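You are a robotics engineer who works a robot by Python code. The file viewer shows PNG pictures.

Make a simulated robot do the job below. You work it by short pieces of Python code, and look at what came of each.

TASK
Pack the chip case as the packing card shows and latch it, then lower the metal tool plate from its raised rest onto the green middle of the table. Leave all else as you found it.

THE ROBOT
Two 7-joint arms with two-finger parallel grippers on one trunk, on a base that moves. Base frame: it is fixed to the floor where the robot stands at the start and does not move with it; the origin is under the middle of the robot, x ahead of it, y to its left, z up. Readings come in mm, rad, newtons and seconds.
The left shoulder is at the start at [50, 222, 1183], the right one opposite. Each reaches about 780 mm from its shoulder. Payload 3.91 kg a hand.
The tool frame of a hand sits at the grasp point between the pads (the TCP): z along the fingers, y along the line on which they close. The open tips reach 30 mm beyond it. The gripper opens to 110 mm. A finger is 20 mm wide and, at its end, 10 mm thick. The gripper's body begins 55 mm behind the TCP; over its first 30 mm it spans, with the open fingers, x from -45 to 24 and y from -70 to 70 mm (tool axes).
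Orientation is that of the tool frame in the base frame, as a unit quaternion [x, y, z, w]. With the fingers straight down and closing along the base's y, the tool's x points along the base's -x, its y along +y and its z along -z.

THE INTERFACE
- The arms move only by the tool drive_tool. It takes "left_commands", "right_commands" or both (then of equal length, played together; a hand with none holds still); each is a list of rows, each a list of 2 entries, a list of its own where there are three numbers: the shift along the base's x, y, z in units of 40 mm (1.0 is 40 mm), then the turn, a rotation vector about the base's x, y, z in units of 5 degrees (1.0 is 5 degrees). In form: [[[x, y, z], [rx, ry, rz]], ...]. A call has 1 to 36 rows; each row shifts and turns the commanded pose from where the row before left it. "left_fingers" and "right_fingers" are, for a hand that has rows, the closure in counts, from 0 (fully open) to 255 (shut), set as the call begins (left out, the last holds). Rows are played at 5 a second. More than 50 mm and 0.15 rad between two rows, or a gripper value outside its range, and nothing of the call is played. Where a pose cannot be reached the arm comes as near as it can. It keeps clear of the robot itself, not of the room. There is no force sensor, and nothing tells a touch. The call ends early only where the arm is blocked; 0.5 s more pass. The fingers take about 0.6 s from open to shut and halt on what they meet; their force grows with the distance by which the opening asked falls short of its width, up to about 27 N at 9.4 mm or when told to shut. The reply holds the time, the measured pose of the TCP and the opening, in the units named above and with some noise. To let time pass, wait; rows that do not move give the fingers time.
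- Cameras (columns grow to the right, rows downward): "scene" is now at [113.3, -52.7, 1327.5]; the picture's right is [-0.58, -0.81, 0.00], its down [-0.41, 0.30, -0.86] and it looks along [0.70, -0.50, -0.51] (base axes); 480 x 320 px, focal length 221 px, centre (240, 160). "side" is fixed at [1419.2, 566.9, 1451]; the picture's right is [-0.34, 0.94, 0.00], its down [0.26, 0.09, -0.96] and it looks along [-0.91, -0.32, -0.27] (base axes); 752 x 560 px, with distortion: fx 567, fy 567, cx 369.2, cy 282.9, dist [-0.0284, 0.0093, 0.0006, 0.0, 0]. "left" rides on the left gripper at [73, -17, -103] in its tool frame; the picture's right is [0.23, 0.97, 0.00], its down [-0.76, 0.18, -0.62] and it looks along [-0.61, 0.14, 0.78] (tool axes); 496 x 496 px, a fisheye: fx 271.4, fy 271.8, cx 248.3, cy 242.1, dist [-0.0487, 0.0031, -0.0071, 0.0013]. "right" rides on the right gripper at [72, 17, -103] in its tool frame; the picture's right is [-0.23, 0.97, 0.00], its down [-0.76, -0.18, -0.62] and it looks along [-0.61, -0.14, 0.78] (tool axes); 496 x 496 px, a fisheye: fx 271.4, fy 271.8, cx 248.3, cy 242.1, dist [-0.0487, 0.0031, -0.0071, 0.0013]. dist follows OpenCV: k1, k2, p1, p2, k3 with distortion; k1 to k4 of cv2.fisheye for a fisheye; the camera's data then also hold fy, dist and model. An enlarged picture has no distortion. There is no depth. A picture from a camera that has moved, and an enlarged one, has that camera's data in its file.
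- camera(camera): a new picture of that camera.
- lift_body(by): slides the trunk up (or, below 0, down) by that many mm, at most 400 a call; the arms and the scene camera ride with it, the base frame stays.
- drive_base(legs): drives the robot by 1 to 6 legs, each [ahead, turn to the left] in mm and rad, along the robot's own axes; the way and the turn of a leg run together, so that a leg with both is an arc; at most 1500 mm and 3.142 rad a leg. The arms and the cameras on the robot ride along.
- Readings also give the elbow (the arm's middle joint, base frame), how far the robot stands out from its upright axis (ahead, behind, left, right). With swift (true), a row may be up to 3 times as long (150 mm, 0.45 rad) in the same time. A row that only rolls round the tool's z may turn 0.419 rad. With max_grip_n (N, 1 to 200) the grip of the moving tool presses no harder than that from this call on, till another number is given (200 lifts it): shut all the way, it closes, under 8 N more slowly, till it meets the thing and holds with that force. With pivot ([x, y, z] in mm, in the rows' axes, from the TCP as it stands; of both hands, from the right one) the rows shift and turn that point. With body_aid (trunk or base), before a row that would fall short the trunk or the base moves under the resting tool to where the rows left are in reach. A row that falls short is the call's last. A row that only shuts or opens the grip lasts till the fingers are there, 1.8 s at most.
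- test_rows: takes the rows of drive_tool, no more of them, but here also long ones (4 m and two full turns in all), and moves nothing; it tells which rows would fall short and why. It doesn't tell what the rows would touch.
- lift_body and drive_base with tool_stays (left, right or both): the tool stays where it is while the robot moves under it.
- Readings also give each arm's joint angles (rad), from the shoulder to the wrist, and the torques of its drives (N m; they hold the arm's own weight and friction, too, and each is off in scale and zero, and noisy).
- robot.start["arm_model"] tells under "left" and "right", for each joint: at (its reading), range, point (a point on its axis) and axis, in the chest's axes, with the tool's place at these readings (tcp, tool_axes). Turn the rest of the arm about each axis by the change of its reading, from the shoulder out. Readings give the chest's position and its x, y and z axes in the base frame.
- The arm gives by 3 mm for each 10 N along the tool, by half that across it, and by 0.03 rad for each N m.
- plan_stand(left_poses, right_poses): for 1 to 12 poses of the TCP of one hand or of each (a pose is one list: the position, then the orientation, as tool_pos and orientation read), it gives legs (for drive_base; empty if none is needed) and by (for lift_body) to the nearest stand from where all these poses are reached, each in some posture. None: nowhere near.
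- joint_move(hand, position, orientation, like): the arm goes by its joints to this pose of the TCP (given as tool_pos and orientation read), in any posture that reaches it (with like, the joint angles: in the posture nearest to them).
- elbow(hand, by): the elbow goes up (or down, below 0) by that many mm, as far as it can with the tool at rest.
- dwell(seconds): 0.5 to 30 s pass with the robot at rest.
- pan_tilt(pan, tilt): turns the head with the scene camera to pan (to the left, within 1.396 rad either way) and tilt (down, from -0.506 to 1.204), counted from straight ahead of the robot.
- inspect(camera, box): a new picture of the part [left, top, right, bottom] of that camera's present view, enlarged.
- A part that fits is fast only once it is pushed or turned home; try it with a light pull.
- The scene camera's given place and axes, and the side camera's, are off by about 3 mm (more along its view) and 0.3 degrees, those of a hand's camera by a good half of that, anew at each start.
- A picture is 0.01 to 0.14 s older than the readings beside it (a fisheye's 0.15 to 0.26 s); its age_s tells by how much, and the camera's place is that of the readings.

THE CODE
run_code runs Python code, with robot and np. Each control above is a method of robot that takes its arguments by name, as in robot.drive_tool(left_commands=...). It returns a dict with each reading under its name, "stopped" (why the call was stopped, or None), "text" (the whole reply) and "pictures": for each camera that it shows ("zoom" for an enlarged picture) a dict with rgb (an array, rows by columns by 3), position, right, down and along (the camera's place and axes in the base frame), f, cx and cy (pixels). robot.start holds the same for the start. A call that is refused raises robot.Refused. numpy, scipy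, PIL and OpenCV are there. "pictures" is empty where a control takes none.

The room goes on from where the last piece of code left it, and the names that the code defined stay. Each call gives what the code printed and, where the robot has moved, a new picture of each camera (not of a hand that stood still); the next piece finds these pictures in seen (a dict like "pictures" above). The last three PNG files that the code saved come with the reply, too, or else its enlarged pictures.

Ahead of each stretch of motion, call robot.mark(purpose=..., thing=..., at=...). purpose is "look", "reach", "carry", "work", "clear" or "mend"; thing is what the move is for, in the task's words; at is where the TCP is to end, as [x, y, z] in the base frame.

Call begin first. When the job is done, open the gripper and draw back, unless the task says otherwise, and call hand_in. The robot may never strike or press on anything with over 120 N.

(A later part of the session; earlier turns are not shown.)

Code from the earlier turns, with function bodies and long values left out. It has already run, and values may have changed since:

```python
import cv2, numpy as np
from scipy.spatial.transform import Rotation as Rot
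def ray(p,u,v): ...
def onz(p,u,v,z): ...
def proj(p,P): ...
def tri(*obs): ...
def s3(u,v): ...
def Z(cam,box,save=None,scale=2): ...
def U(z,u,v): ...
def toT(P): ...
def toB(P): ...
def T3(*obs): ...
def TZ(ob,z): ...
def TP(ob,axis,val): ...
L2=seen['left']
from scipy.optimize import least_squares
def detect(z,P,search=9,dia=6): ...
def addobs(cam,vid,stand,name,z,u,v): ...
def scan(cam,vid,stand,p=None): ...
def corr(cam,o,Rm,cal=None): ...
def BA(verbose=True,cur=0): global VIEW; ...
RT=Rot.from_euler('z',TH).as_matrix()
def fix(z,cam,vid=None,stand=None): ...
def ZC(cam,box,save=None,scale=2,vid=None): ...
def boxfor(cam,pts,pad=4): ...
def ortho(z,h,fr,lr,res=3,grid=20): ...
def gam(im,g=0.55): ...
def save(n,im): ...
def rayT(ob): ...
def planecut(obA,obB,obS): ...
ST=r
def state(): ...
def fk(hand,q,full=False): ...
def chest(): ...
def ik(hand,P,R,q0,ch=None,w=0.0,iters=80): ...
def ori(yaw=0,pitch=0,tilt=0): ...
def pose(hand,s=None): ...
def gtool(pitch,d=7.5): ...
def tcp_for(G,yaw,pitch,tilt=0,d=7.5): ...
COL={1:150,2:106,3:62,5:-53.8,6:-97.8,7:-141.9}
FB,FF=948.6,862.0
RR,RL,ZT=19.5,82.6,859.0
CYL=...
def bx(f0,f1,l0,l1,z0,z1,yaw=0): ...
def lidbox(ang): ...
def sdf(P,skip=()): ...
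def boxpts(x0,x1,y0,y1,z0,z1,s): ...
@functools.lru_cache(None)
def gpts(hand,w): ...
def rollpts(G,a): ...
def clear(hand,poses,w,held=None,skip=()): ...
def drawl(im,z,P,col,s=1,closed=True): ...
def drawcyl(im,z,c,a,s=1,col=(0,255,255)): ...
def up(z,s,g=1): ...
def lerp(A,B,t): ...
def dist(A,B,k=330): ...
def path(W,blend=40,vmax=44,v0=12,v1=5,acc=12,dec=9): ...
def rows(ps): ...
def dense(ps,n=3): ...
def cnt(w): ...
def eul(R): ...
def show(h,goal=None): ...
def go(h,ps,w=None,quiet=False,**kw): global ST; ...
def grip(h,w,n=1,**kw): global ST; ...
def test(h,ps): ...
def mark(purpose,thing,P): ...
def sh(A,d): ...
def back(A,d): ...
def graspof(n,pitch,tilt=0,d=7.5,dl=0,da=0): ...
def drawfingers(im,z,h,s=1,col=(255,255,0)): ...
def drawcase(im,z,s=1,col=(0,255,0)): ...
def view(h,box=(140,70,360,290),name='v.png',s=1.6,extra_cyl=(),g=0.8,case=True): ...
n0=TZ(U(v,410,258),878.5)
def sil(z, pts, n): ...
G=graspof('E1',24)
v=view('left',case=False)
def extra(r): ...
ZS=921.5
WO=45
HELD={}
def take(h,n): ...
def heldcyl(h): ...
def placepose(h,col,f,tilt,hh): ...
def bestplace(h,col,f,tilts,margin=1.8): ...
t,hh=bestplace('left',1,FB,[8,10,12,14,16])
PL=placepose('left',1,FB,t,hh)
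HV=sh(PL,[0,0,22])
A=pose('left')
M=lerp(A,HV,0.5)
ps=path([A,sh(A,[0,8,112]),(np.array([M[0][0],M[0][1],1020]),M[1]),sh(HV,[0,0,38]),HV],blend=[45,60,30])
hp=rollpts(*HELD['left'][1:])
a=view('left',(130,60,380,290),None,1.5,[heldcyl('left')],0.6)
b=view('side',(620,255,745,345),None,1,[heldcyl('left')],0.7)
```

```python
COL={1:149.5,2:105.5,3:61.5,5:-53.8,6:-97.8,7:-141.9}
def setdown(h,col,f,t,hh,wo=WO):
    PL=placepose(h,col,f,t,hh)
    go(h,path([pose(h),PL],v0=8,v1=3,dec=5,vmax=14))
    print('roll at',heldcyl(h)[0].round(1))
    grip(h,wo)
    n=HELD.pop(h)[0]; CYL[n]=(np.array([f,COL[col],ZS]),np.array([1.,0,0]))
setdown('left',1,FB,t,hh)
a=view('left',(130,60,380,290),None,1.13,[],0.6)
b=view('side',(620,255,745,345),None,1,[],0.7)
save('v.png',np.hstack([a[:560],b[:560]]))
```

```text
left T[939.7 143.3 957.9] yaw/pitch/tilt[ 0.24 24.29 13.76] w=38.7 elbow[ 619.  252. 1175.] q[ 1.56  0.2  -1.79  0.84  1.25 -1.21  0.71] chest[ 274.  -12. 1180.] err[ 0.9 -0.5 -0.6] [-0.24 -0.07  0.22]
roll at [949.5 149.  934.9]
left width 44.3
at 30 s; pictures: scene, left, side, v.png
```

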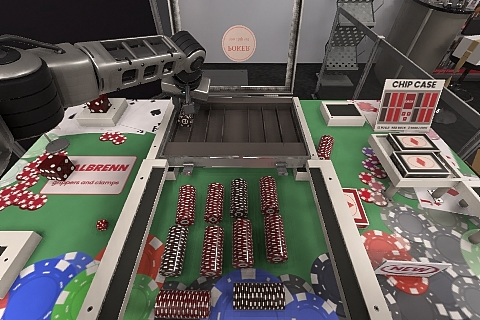

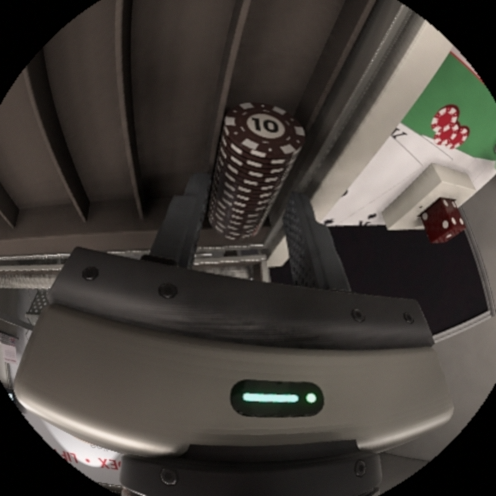

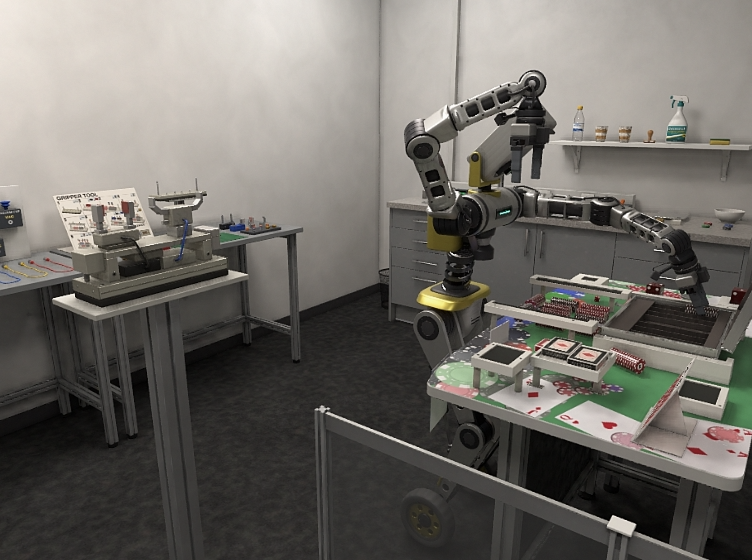

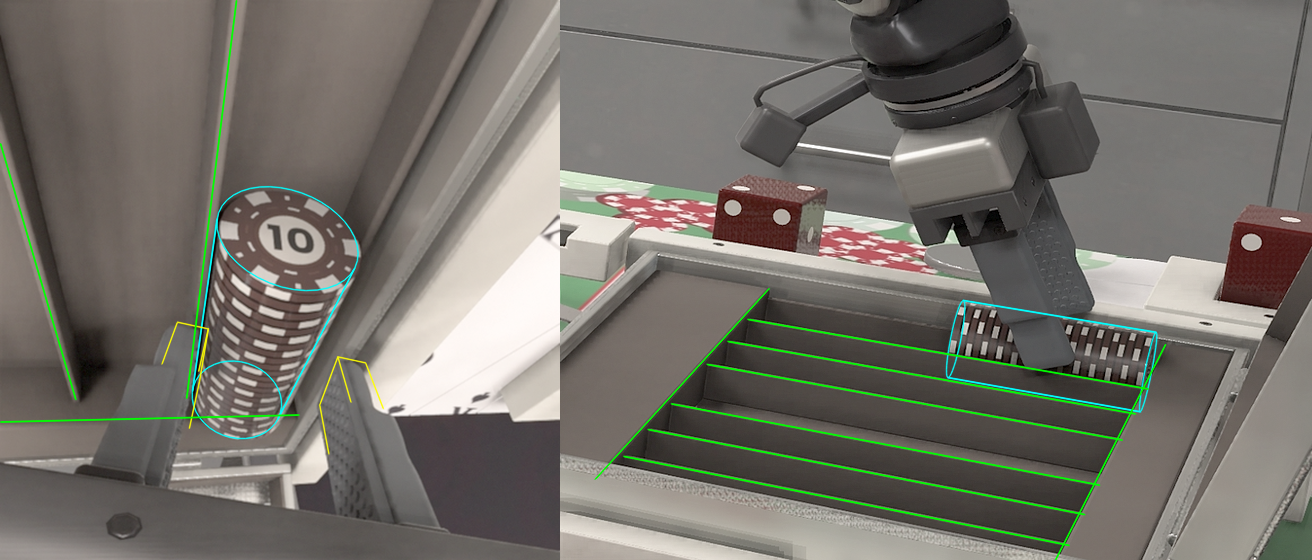

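```python
WO=46
def ok(h,ps):
    t=robot.test_rows(**{h+'_commands':rows(ps)})
    if 'every row is in reach' not in t['text']: print('test:',t['text'][:700]); raise RuntimeError('not in reach')
def fetchpath(h,G,zt=1005,lift=45,app=55):
    A=pose(h); A1=sh(A,[0,0,max(lift,zt-A[0][2])]); G1=back(G,app); G2=(np.array([G1[0][0],G1[0][1],max(zt,G1[0][2]+10)]),G[1])
    return path([A,A1,back(G,(zt-G[0][2])/-G[1][2,2]),G],blend=[45,62],v1=5,dec=7)
def fetch(h,n,pitch,tilt=0,name='chip roll',zt=1005,dry=False,**kw):
    G=graspof(n,pitch,tilt,**kw); ps=fetchpath(h,G,zt); w=ST[h+'_gripper_width']; D=dense(ps)
    c1_=clear(h,D[7:],w,skip=(n,)); c2_=clear(h,D[-15:],w); print(n,'rows',len(ps)-1,'clear',c1_,c2_,len(D))
    if c1_[0][0]<1.2 or c2_[0][0]<1.5: raise RuntimeError('too tight')
    ok(h,ps)
    if dry: return
    mark('reach',name,G[0]); go(h,ps); grip(h,0)
    if not 37.5<ST[h+'_gripper_width']<40.5: raise RuntimeError('odd grip')
    take(h,n)
def carry(h,col,f,tilts,name='chip roll',zc=985,hover=16,dry=False):
    n,g,at=HELD[h]; t,hh=bestplace(h,col,f,tilts); PL=placepose(h,col,f,t,hh); HV=sh(PL,[0,0,hover]); A=pose(h)
    dz=zc-heldcyl(h)[0][2]; B=sh(PL,[0,0,zc-ZS-hh])
    ps=path([A,sh(A,[0,0,dz+8]),sh(B,[0,0,8]),HV],blend=[60,32]); D=dense(ps)
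    c=clear(h,D[9:],39,rollpts(g,at)); c0=clear(h,D[:9],39); print('tilt',t,'h',hh,'rows',len(ps)-1,'clear',c,c0,len(D))
    if min(c[0][0][0],c[1][0][0],c0[0][0])<2: raise RuntimeError('too tight')
    ok(h,ps+[PL])
    if dry: return t,hh
    mark('carry',name,PL[0]); go(h,ps); return t,hh
def check(h,cyl=(),sidebox=(610,255,735,365)):
    a=view(h,(130,60,380,290),None,1.0,cyl,0.6); b=view('side',sidebox,None,0.9,cyl,0.7)
    save('v.png',np.hstack([a[:496],b[:496]]))
fetch('left','B1',7,12,'dark chip roll')
t,hh=carry('left',1,FF,[10,12,14,16],'dark chip roll to the leftmost bay, front')
check('left',[heldcyl('left')])
```

```text
B1 rows 16 clear ((5.5, 'table'), 41) ((2.7, 'B1'), 10) 49
left T[557.9 111.3 900.9] yaw/pitch/tilt[ 0.39  7.32 12.05] w=44.3 elbow[ 591.  344. 1169.] q[ 1.54  0.51 -1.95  2.32  1.22 -1.54  1.84] chest[ 274.  -12. 1180.] err[-0.1  1.  -0.6] [ 0.06 -0.31 -0.18]
left width 38.3
tilt 14 h 14.0 rows 14 clear (((15.0, 'supL'), 33), ((4.0, 'E1'), 30)) ((5.5, 'table'), 0) 43
left T[859.5 144.3 972.1] yaw/pitch/tilt[ 0.28  7.05 13.83] w=38.3 elbow[ 613.  279. 1195.] q[ 1.63  0.28 -1.78  1.05  1.46 -1.51  0.76] chest[ 274.  -12. 1180.] err[ 0.3  0.3 -1.6] [-0.17  0.11  0.31]
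at 37 s; pictures: scene, left, side, v.png
```

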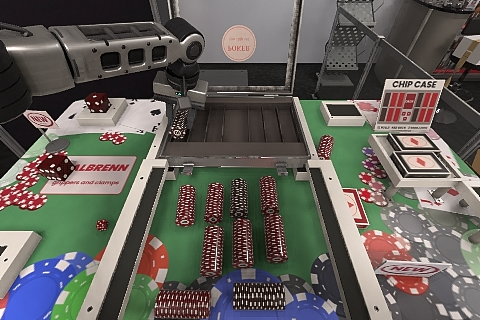

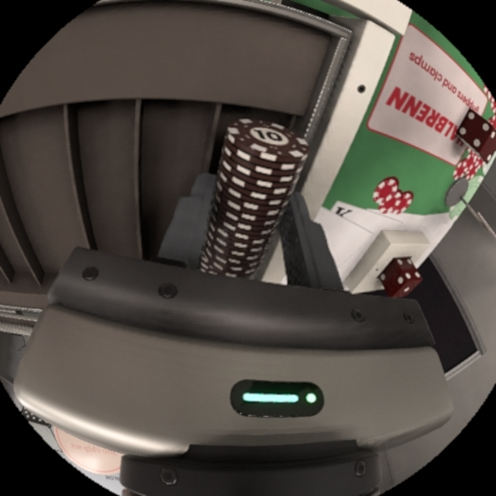

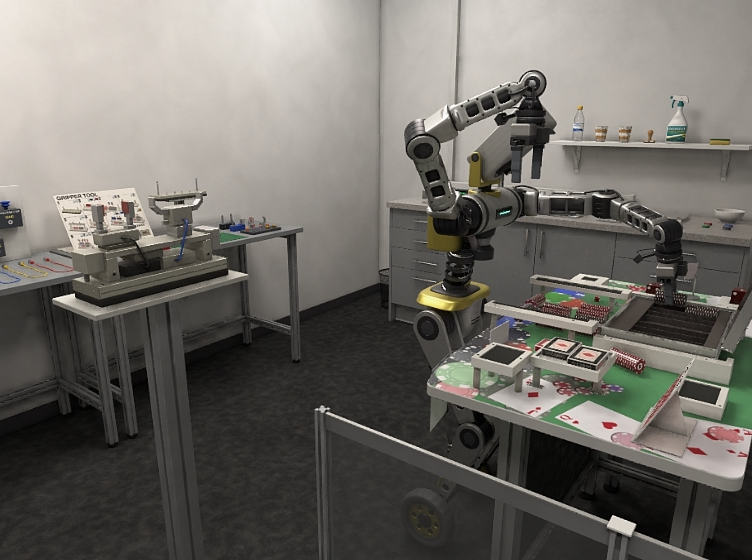

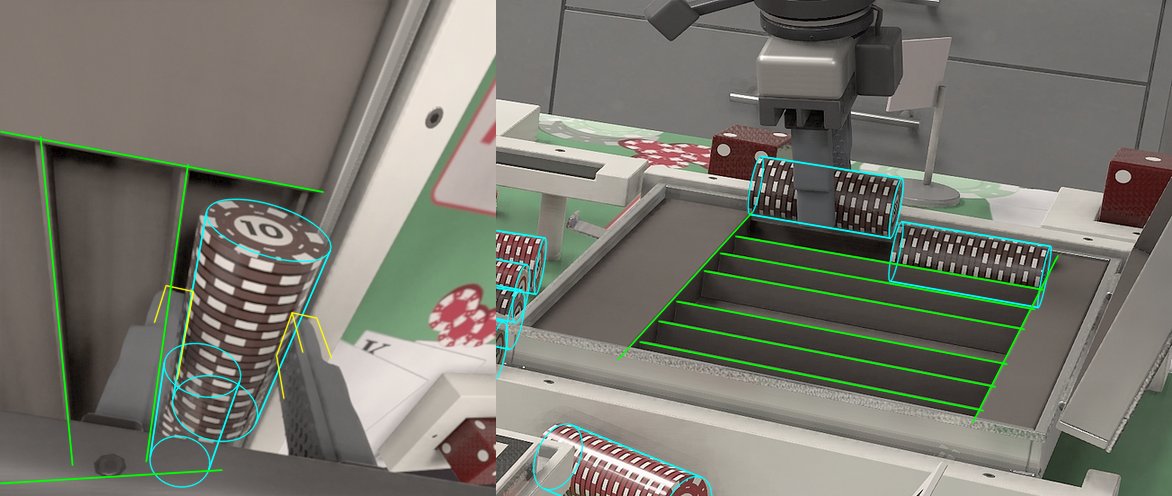

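```python
setdown('left',1,FF,t,hh)
fetch('left','A1',27,0,'red chip roll')
t,hh=carry('left',2,FB,[12,14,16,18],'red chip roll to the second bay, back')
check('left',[heldcyl('left')])
```

```text
left T[859.9 143.1 958.2] yaw/pitch/tilt[-0.32  6.91 13.77] w=38.3 elbow[ 616.  279. 1188.] q[ 1.6   0.29 -1.79  1.06  1.44 -1.48  0.76] chest[ 274.  -12. 1180.] err[ 0.7 -0.9  0.5] [-0.23  0.25 -0.26]
roll at [862.7 148.5 936. ]
left width 45.3
A1 rows 13 clear ((0.2, 'railL'), 32) ((0.2, 'railL'), 14) 40
Traceback (most recent call last):
  File "code38", line 3, in <module>
    fetch('left','A1',27,0,'red chip roll')
    ~~~~~^^^^^^^^^^^^^^^^^^^^^^^^^^^^^^^^^^
  File "code37", line 12, in fetch
    if c1_[0][0]<1.2 or c2_[0][0]<1.5: raise RuntimeError('too tight')
                                       ^^^^^^^^^^^^^^^^^^^^^^^^^^^^^^^
RuntimeError: too tight
at 39 s; pictures: scene, left, side
```

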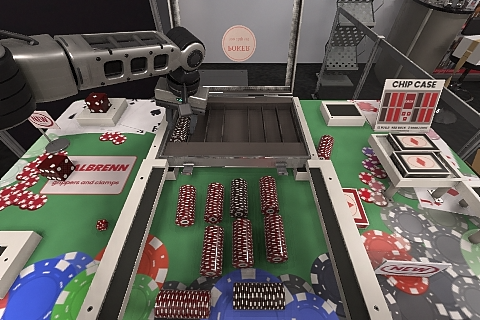

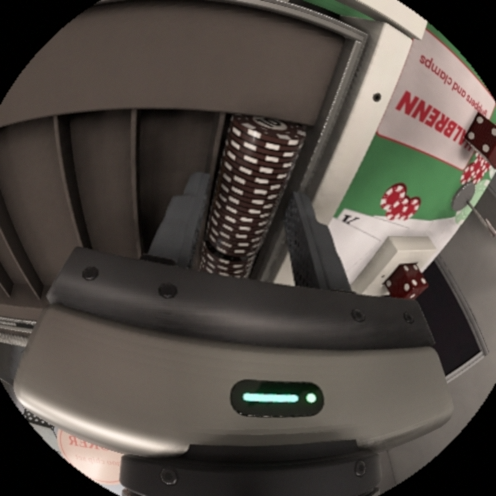

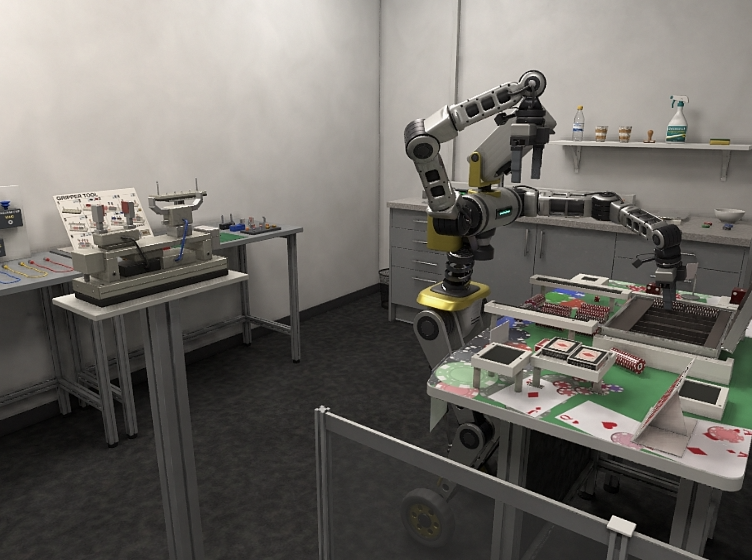

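```python
fetch('left','A1',27,10,'red chip roll')
t,hh=carry('left',2,FB,[12,14,16,18],'red chip roll to the second bay, back')
check('left',[heldcyl('left')])
```

```text
A1 rows 13 clear ((1.6, 'A2'), 32) ((1.6, 'A2'), 14) 40
left T[650.1 105.3 902.8] yaw/pitch/tilt[ 6.12 27.46 10.12] w=45.3 elbow[ 594.  334. 1170.] q[ 1.55  0.48 -2.    2.18  0.88 -1.54  1.89] chest[ 274.  -11. 1186.] err[-0.8 -0.3  0.9] [ 0.17 -0.44  0.04]
left width 38.0
tilt 18 h 14.5 rows 14 clear (((16.7, 'E1'), 33), ((4.5, 'blkB'), 33)) ((4.8, 'A2'), 0) 43
left T[937.6  95.9 973.5] yaw/pitch/tilt[-0.14 27.16 17.94] w=38.0 elbow[ 622.  214. 1184.] q[ 1.6   0.07 -1.85  0.81  1.23 -1.24  0.78] chest[ 275.  -13. 1180.] err[ 0.  -1.9 -2. ] [-0.06  0.27 -0.05]
at 46 s; pictures: scene, left, side, v.png
```

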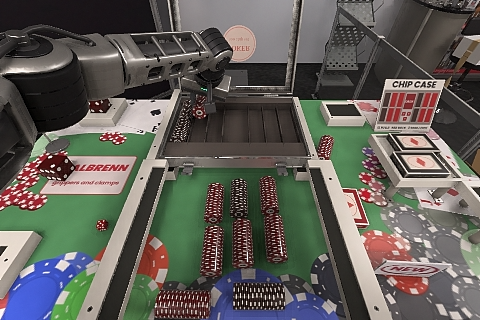

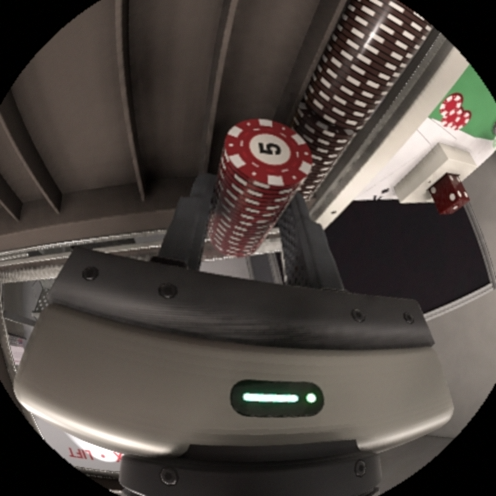

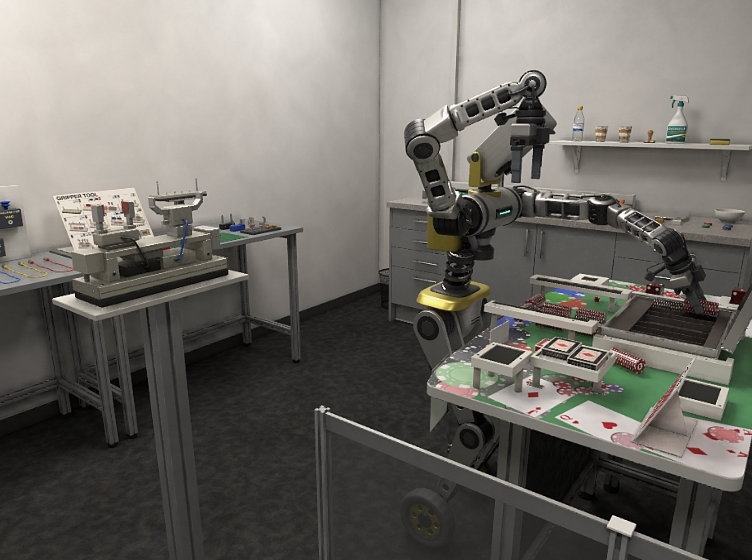

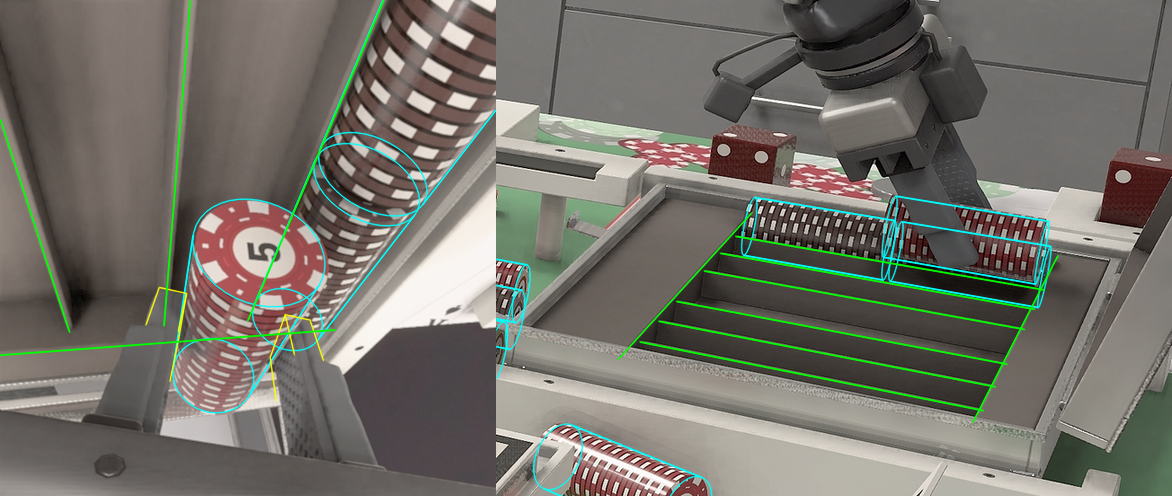

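```python
setdown('left',2,FB,t,hh)
fetch('left','C1',3,-10,'red chip roll')
t,hh=carry('left',2,FF,[12,14,16,18],'red chip roll to the second bay, front')
check('left',[heldcyl('left')])
```

```text
left T[938.5  99.6 961.6] yaw/pitch/tilt[-0.05 27.24 17.84] w=38.0 elbow[ 619.  213. 1175.] q[ 1.57  0.07 -1.86  0.8   1.21 -1.22  0.78] chest[ 275.  -13. 1180.] err[0.9 1.7 2.1] [-0.16  0.18  0.01]
roll at [949.5 107.1 938.1]
left width 45.4
C1 rows 19 clear ((6.4, 'table'), 50) ((3.2, 'C1'), 10) 58
left T[475.6  80.5 901.7] yaw/pitch/tilt[-88.95   2.47  -9.73] w=45.3 elbow[ 580.  363. 1157.] q[ 1.5   0.58 -1.94  2.44  1.37 -1.26  0.31] chest[ 274.  -12. 1180.] err[-2.8 -1.8  0.6] [ 0.53 -0.26 -0.04]
left width 38.3
tilt 18 h 15.5 rows 19 clear (((16.8, 'B1'), 48), ((4.0, 'A1'), 45)) ((7.6, 'table'), 0) 58
left T[862.4  99.8 972.8] yaw/pitch/tilt[-0.3   2.63 17.88] w=38.3 elbow[ 623.  208. 1201.] q[ 1.64  0.05 -1.9   0.78  1.58 -1.56  0.7 ] chest[ 274.  -12. 1186.] err[-0.2  1.4 -2.1] [-0.12 -0.15 -0.35]
at 57 s; pictures: scene, left, side, v.png
```

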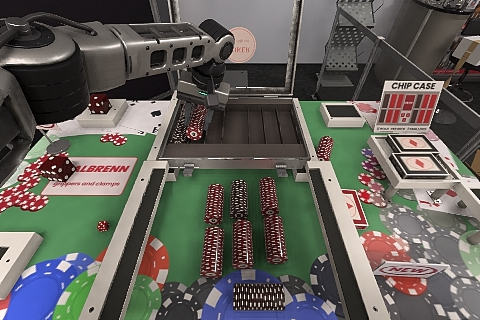

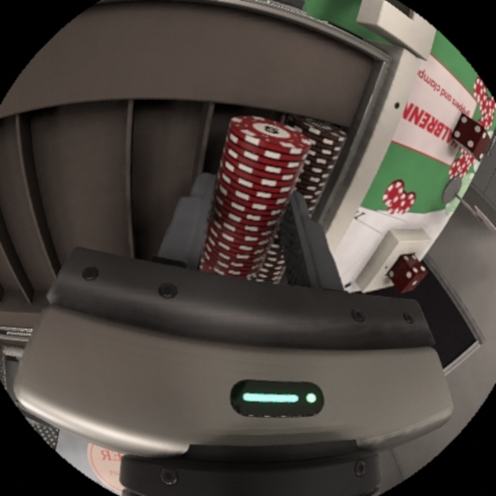

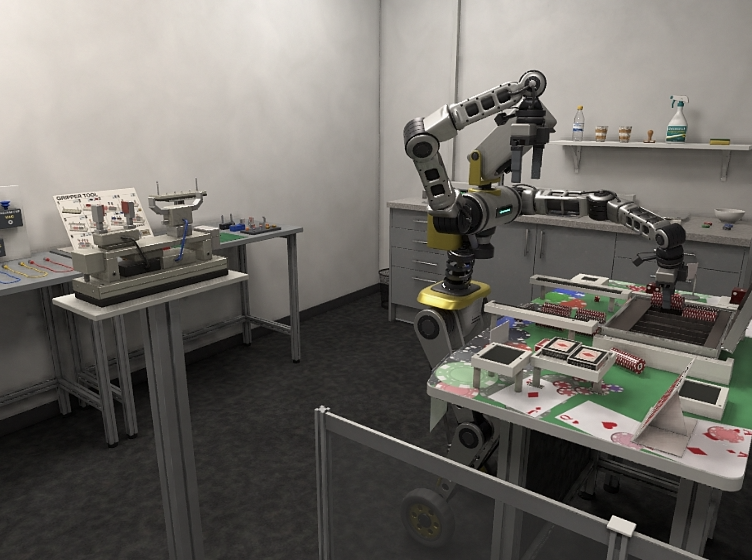

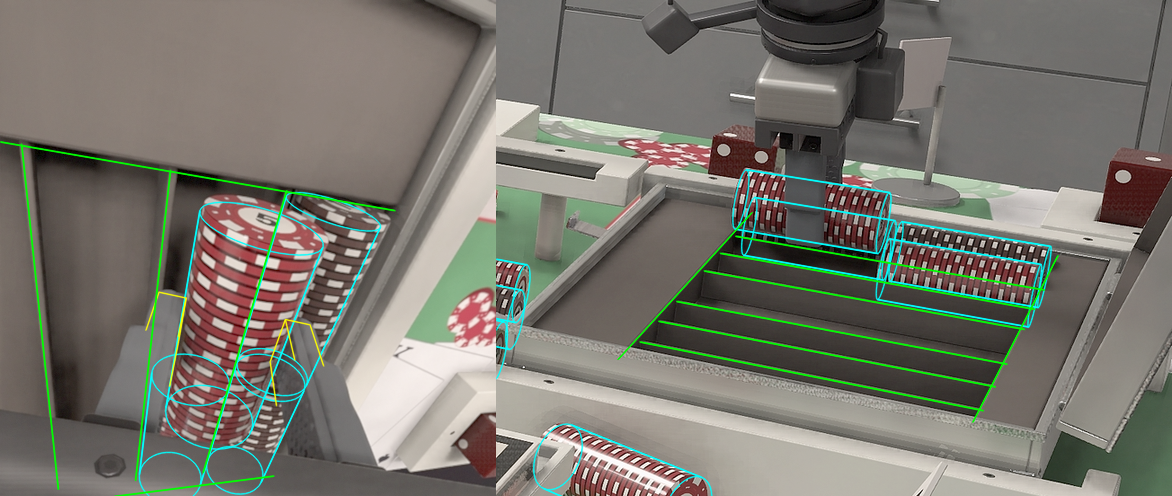

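```python
r=robot.camera(camera='left'); print([k for k in r if k!='pictures'])
if 'left_tool_pos' in r:
    print(r['t'],ST['t'],toT(r['left_tool_pos']),toT(ST['left_tool_pos']))
print(toT(r['pictures']['left']['position']), toT(ST['pictures']['left']['position']), toT(seen['left']['position']))
save('nil.png',np.zeros((8,8,3),np.uint8))
```

```text
['stopped', 'text', 'taken']
Traceback (most recent call last):
  File "code41", line 5, in <module>
    print(toT(r['pictures']['left']['position']), toT(ST['pictures']['left']['position']), toT(seen['left']['position']))
                                                      ~~~~~~~~~~~~~~^^^^^^^^
KeyError: 'left'
at 57 s; pictures: none, as the robot has not moved
```

```python
print(r['text']); print(ST['pictures'].keys(), ST['t'])
P,R=pose('left')
print(toT(r['pictures']['left']['position']), toT(seen['left']['position']), P+R@np.array([73,-17,-103]))
for p_,nm in ((L2,'L2'),): print(toT(p_['position']))
print([ (R.T@(RT.T@r['pictures']['left'][k])).round(4) for k in ('right','down','along')])
```

```text
taken
dict_keys([]) 57.1
[ 783.401   53.887 1062.8  ] [ 783.401   53.887 1062.8  ] [ 784.494   53.484 1062.314]
[ 542.199  -63.693 1416.6  ]
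[array([ 0.229,  0.973, -0.   ]), array([-0.762,  0.179, -0.623]), array([-0.606,  0.143,  0.783])]
at 57 s; pictures: none, as the robot has not moved
```

```python
GOAL={'left':sh(placepose('left',2,FF,t,hh),[0,0,16])}
rawpose=pose
def pose(h,s=None):
    m=rawpose(h,s)
    if h in GOAL and GOAL[h] is not None and dist(GOAL[h],m)<6: return lerp(GOAL[h],m,0.45)
    return m
def show(h,goal=None):
    P,R=rawpose(h); s=f"{h} T{P.round(1)} ypt{eul(R)} w={ST[h+'_gripper_width']} elbow{toT(ST[h+'_elbow']).round()} q{np.round(ST[h+'_joint angles'],2)} cz{ST['chest position'][2]}"
    if goal is not None: s+=f" err{(P-goal[0]).round(1)} {np.degrees(Rot.from_matrix(R@goal[1].T).as_rotvec()).round(1)}"
    print(s)
def go(h,ps,w=None,quiet=False,**kw):
    global ST
    a={h+'_commands':rows(ps)}
    if w is not None: a[h+'_fingers']=cnt(w)
    ST=robot.drive_tool(**a,**kw); bad=extra(ST); GOAL[h]=None if bad else ps[-1]
    if not quiet or bad: show(h,ps[-1])
    if bad: raise RuntimeError('move fell short')
    return ST
setdown('left',2,FF,t,hh)
for tl in (0,-4,4): 
    G=graspof('A2',31,tl); print(tl,clear('left',[back(G,x) for x in range(0,50,3)],45.3))
G=graspof('A2',31,0,dl=0.6); print(clear('left',[back(G,x) for x in range(0,50,3)],45.3))
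HELD['left']=('x',gtool(31),np.array([-np.cos(np.radians(31)),0,np.sin(np.radians(31))]))
tt,h_=bestplace('left',3,FB,[14,16,18]); PL=placepose('left',3,FB,tt,h_); HELD.pop('left'); print(tt,h_)
ok('left',path([pose('left'),sh(PL,[0,0,50]),PL]))
```

```text
left T[865.3  98.9 958.4] ypt[-0.3   2.63 17.88] w=38.3 elbow[ 622.  204. 1186.] q[ 1.61  0.03 -1.9   0.74  1.57 -1.54  0.7 ] cz1186.1 err[ 2.7  0.6 -0.5] [-0.1 -0.1 -0.4]
roll at [863.3 105.7 936.8]
left width 45.4
0 ((1.3, 'A3'), 0)
-4 ((1.8, 'A3'), 0)
4 ((-1.3, 'A3'), 0)
((1.7, 'A3'), 0)
18 16.0
at 59 s; pictures: scene, left, side
```

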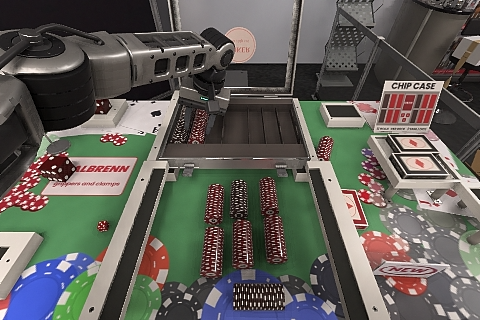

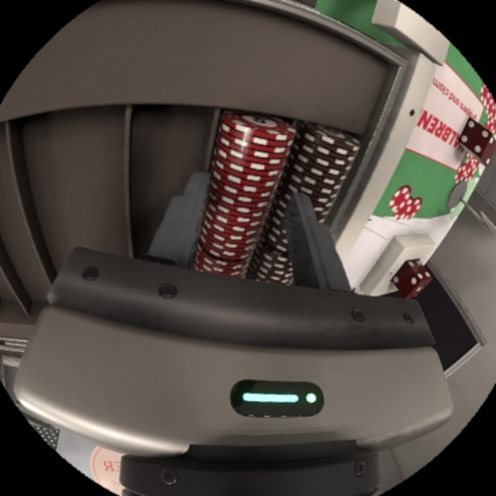

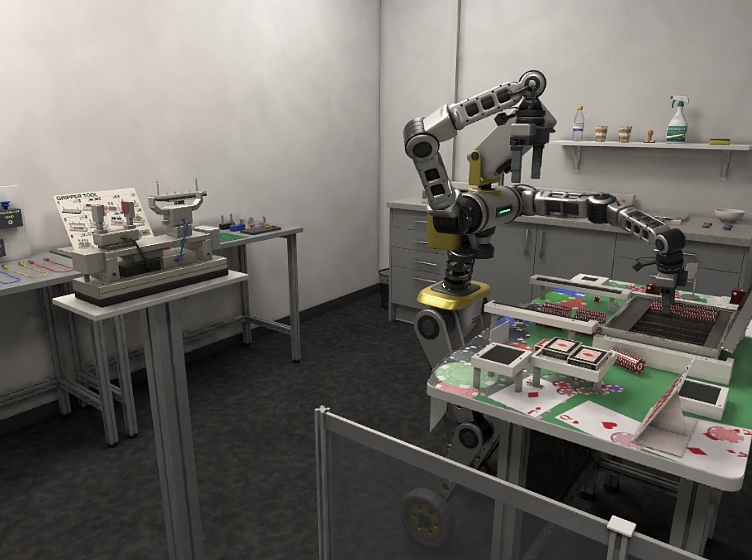

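```python
for tl in (-8,-12,-16): 
    G=graspof('A2',31,tl); print(tl,clear('left',[back(G,x) for x in range(0,50,3)],45.3,skip=('A2',)))
fetch('left','A2',31,-12,'red chip roll')
t,hh=carry('left',3,FB,[14,16,18],'red chip roll to the third bay, back')
check('left',[heldcyl('left')])
```

```text
-8 ((1.4, 'A3'), 0)
-12 ((1.1, 'A3'), 0)
-16 ((1.2, 'A3'), 0)
A2 rows 14 clear ((1.0, 'A3'), 35) ((1.0, 'A3'), 14) 43
Traceback (most recent call last):
  File "code44", line 4, in <module>
    fetch('left','A2',31,-12,'red chip roll')
    ~~~~~^^^^^^^^^^^^^^^^^^^^^^^^^^^^^^^^^^^^
  File "code37", line 12, in fetch
    if c1_[0][0]<1.2 or c2_[0][0]<1.5: raise RuntimeError('too tight')
                                       ^^^^^^^^^^^^^^^^^^^^^^^^^^^^^^^
RuntimeError: too tight
at 59 s; pictures: none, as the robot has not moved
```

```python
fetch('left','A2',31,-3,'red chip roll',dl=0.7)
t,hh=carry('left',3,FB,[14,16,18],'red chip roll to the third bay, back')
check('left',[heldcyl('left')])
```

```text
A2 rows 14 clear ((2.5, 'A3'), 32) ((2.5, 'A2'), 10) 43
left T[656.8  52.  901.6] ypt[ 0.72 30.8  -2.95] w=45.4 elbow[ 601.  319. 1191.] q[ 1.63  0.41 -2.09  2.19  0.76 -1.29  2.04] cz1183.1 err[ 1.4  1.9 -0.2] [0.  0.2 0.2]
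left width 38.4
tilt 18 h 16.0 rows 13 clear (((17.1, 'A1'), 30), ((5.8, 'blkB'), 30)) ((6.4, 'A3'), 1) 40
left T[938.7  54.1 974.4] ypt[ 0.4  31.05 17.51] w=38.5 elbow[ 622.  181. 1191.] q[ 1.62 -0.05 -1.97  0.75  1.28 -1.17  0.86] cz1184.5 err[ 0.3 -0.2 -1.3] [-0.5 -0.1  0.4]
at 66 s; pictures: scene, left, side, v.png
```

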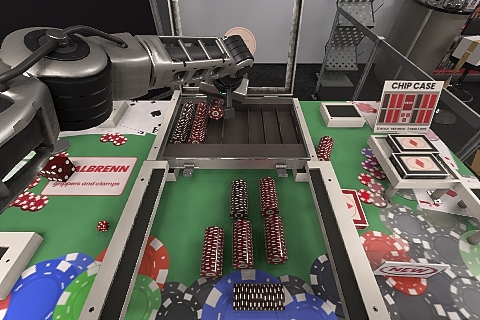

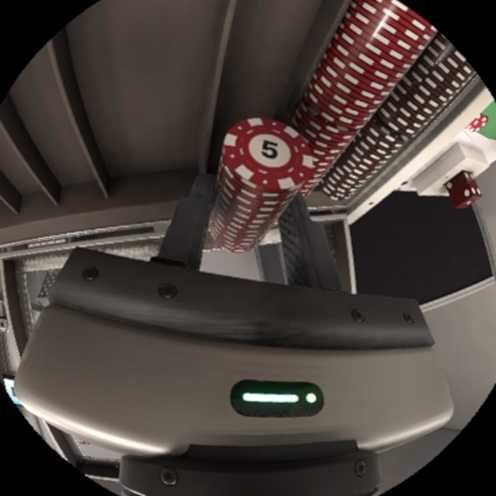

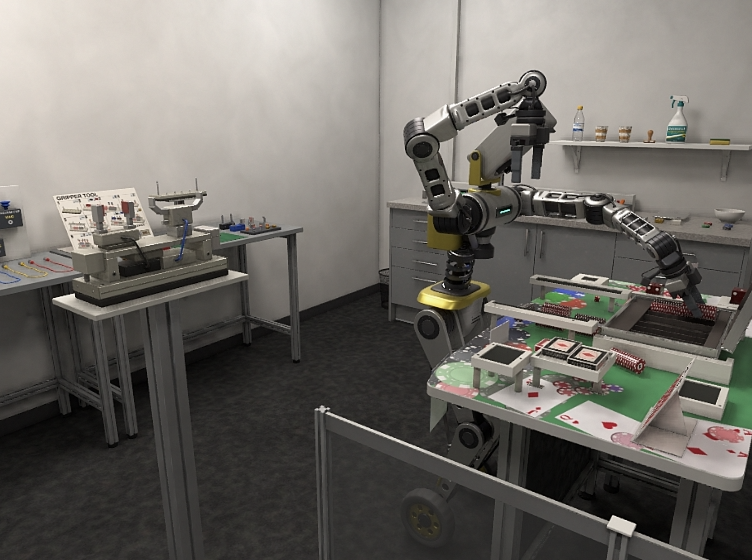

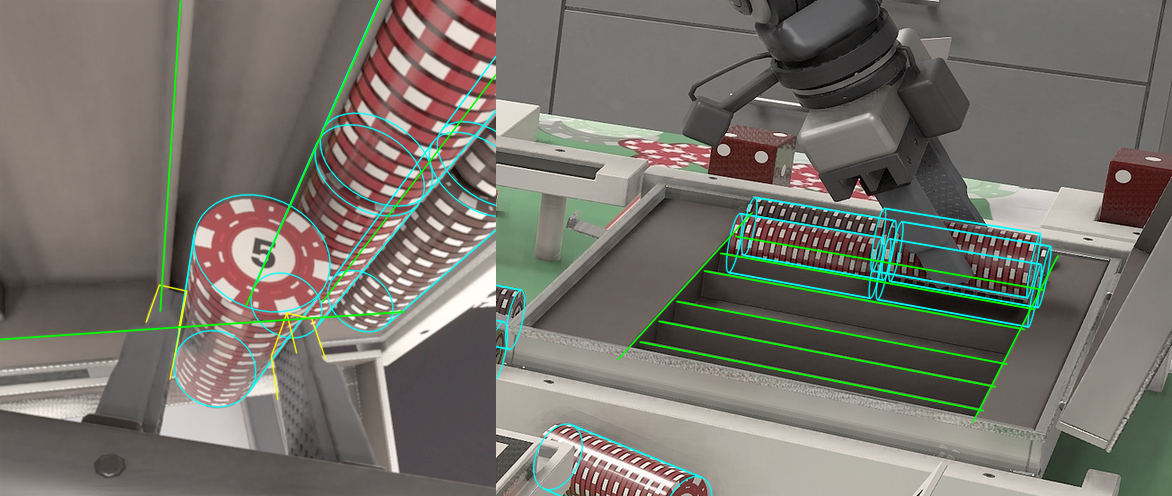

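```python
setdown('left',3,FB,t,hh)
fetch('left','B2',11,-2,'red chip roll',dl=0.4)
t,hh=carry('left',3,FF,[14,16,18],'red chip roll to the third bay, front')
check('left',[heldcyl('left')])
```

```text
left T[938.   54.2 960.5] ypt[-0.27 30.93 18.04] w=38.5 elbow[ 621.  177. 1182.] q[ 1.59 -0.05 -1.98  0.73  1.26 -1.15  0.86] cz1184.5 err[-0.4 -0.1  0.8] [ 0.  -0.  -0.3]
roll at [948.4  61.4 937.8]
left width 45.1
B2 rows 16 clear ((4.0, 'B3'), 39) ((2.7, 'B2'), 10) 49
left T[556.2  45.2 902.3] ypt[-0.12 11.   -2.07] w=45.1 elbow[ 607.  304. 1196.] q[ 1.65  0.37 -2.03  2.32  1.12 -1.26  2.04] cz1182.5 err[-0.4  1.  -0. ] [-0.1 -0.  -0.1]
left width 38.4
tilt 18 h 16.0 rows 14 clear (((17.1, 'C1'), 33), ((4.0, 'A2'), 30)) ((7.4, 'B3'), 0) 43
left T[856.2  53.1 977.6] ypt[-0.11 11.22 18.05] w=38.4 elbow[ 621.  197. 1210.] q[ 1.68  0.01 -1.94  0.93  1.53 -1.47  0.88] cz1185.8 err[-1.2 -1.   1.4] [ 0.  -0.2 -0.2]
at 75 s; pictures: scene, left, side, v.png
```

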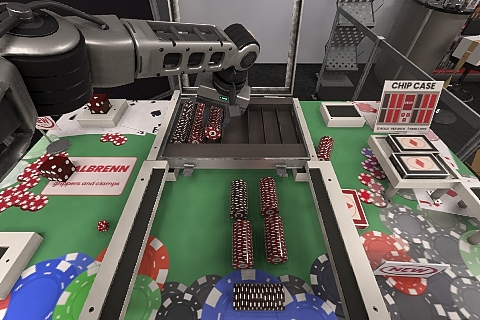

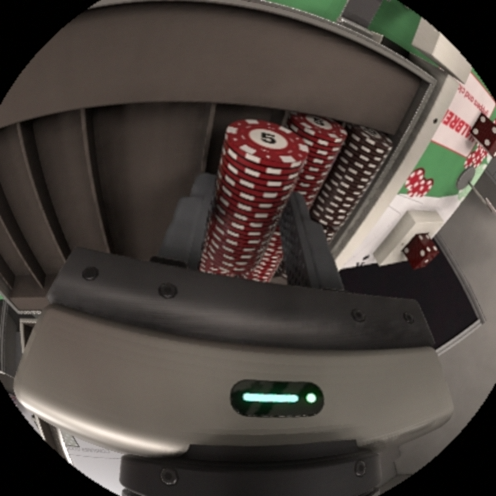

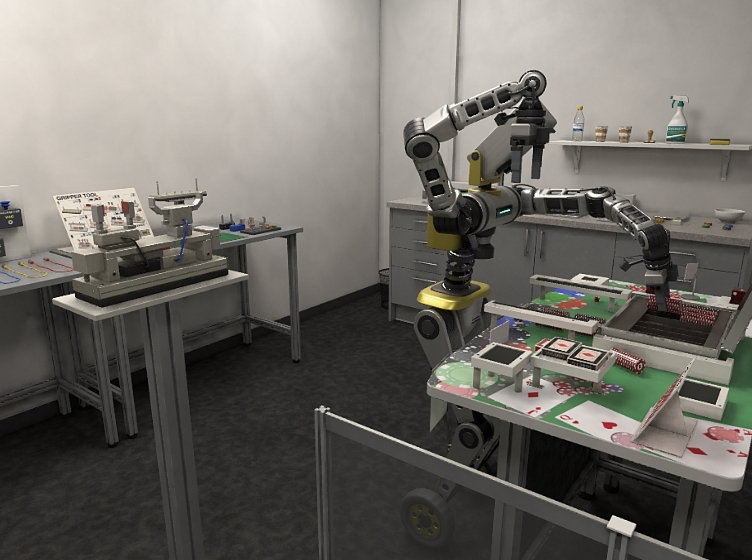

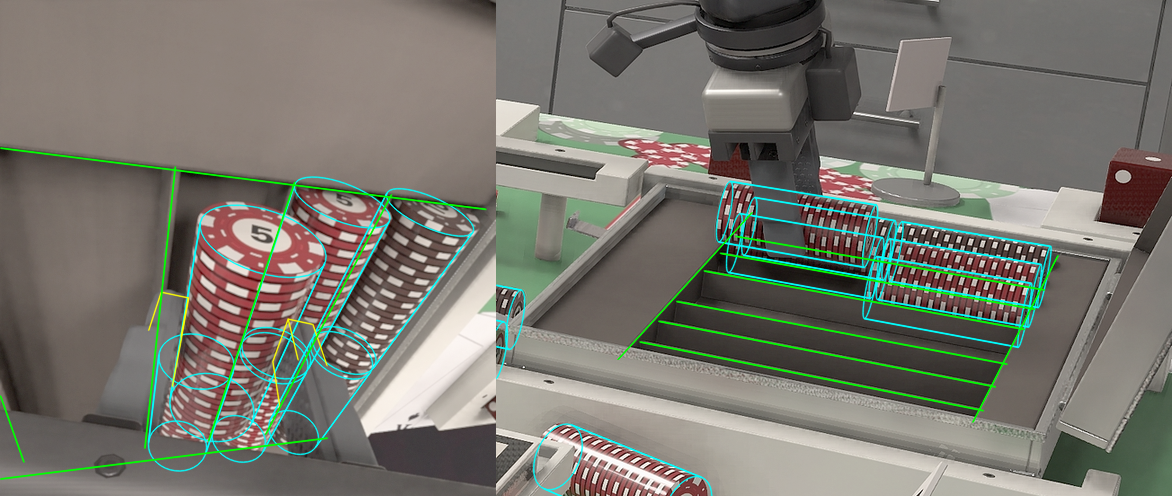

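```python
setdown('left',3,FF,t,hh)
DIE=np.array([612,277,867.])
A=pose('left'); W=(DIE+np.array([-8,32,150.]),ori(-72,14))
ps=path([A,sh(A,[0,0,75]),W],blend=60)
print(clear('left',dense(ps)[6:],45)); ok('left',ps)
mark('reach','small die',W[0]); go('left',ps)
```

```text
left T[855.3  54.3 959.8] ypt[-0.11 11.22 18.05] w=38.4 elbow[ 621.  196. 1199.] q[ 1.65  0.   -1.94  0.92  1.51 -1.44  0.89] cz1185.8 err[-2.1  0.2 -0.4] [ 0.  -0.2 -0.2]
roll at [861.1  61.6 937.3]
left width 45.6
((21.2, 'B2'), 0)
left T[ 605.1  309.9 1015.7] ypt[-72.22  14.01   0.1 ] w=45.6 elbow[ 347.  510. 1186.] q[ 1.94  1.55 -1.87  2.19  1.76 -1.42 -0.63] cz1182.2 err[ 1.1  0.9 -1.3] [ 0.  -0.1 -0.2]
at 80 s; pictures: scene, left, side
```

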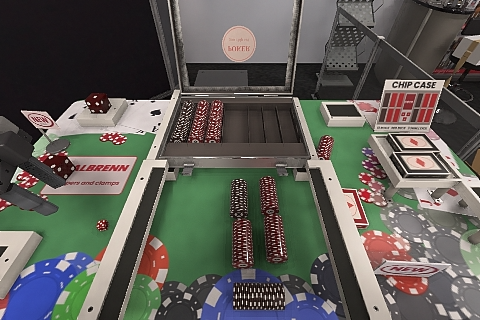

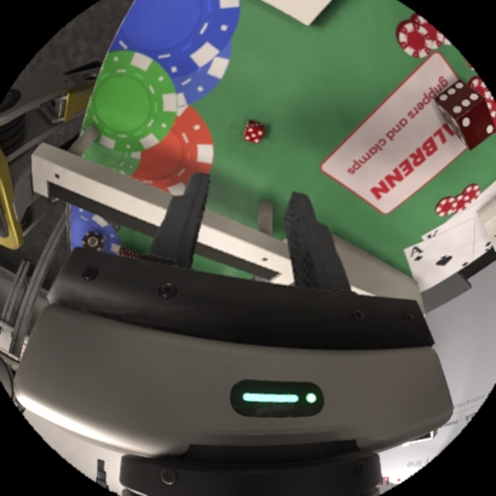

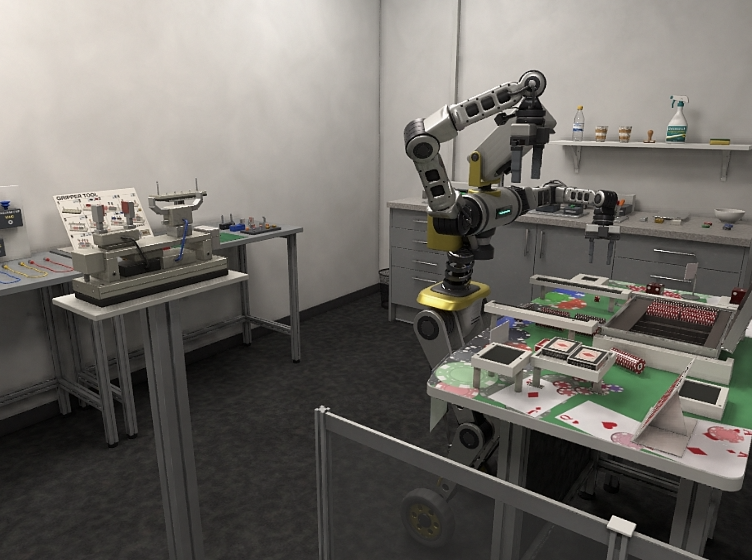

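```python
m1=Z('right',[115,40,335,160],'m1.png',2)
m2=Z('right',[190,125,290,225],'m2.png',2)
m3=Z('side',[520,335,650,415],'m3.png',2)
```

```text
at 80 s; pictures: m1.png, m2.png, m3.png
```

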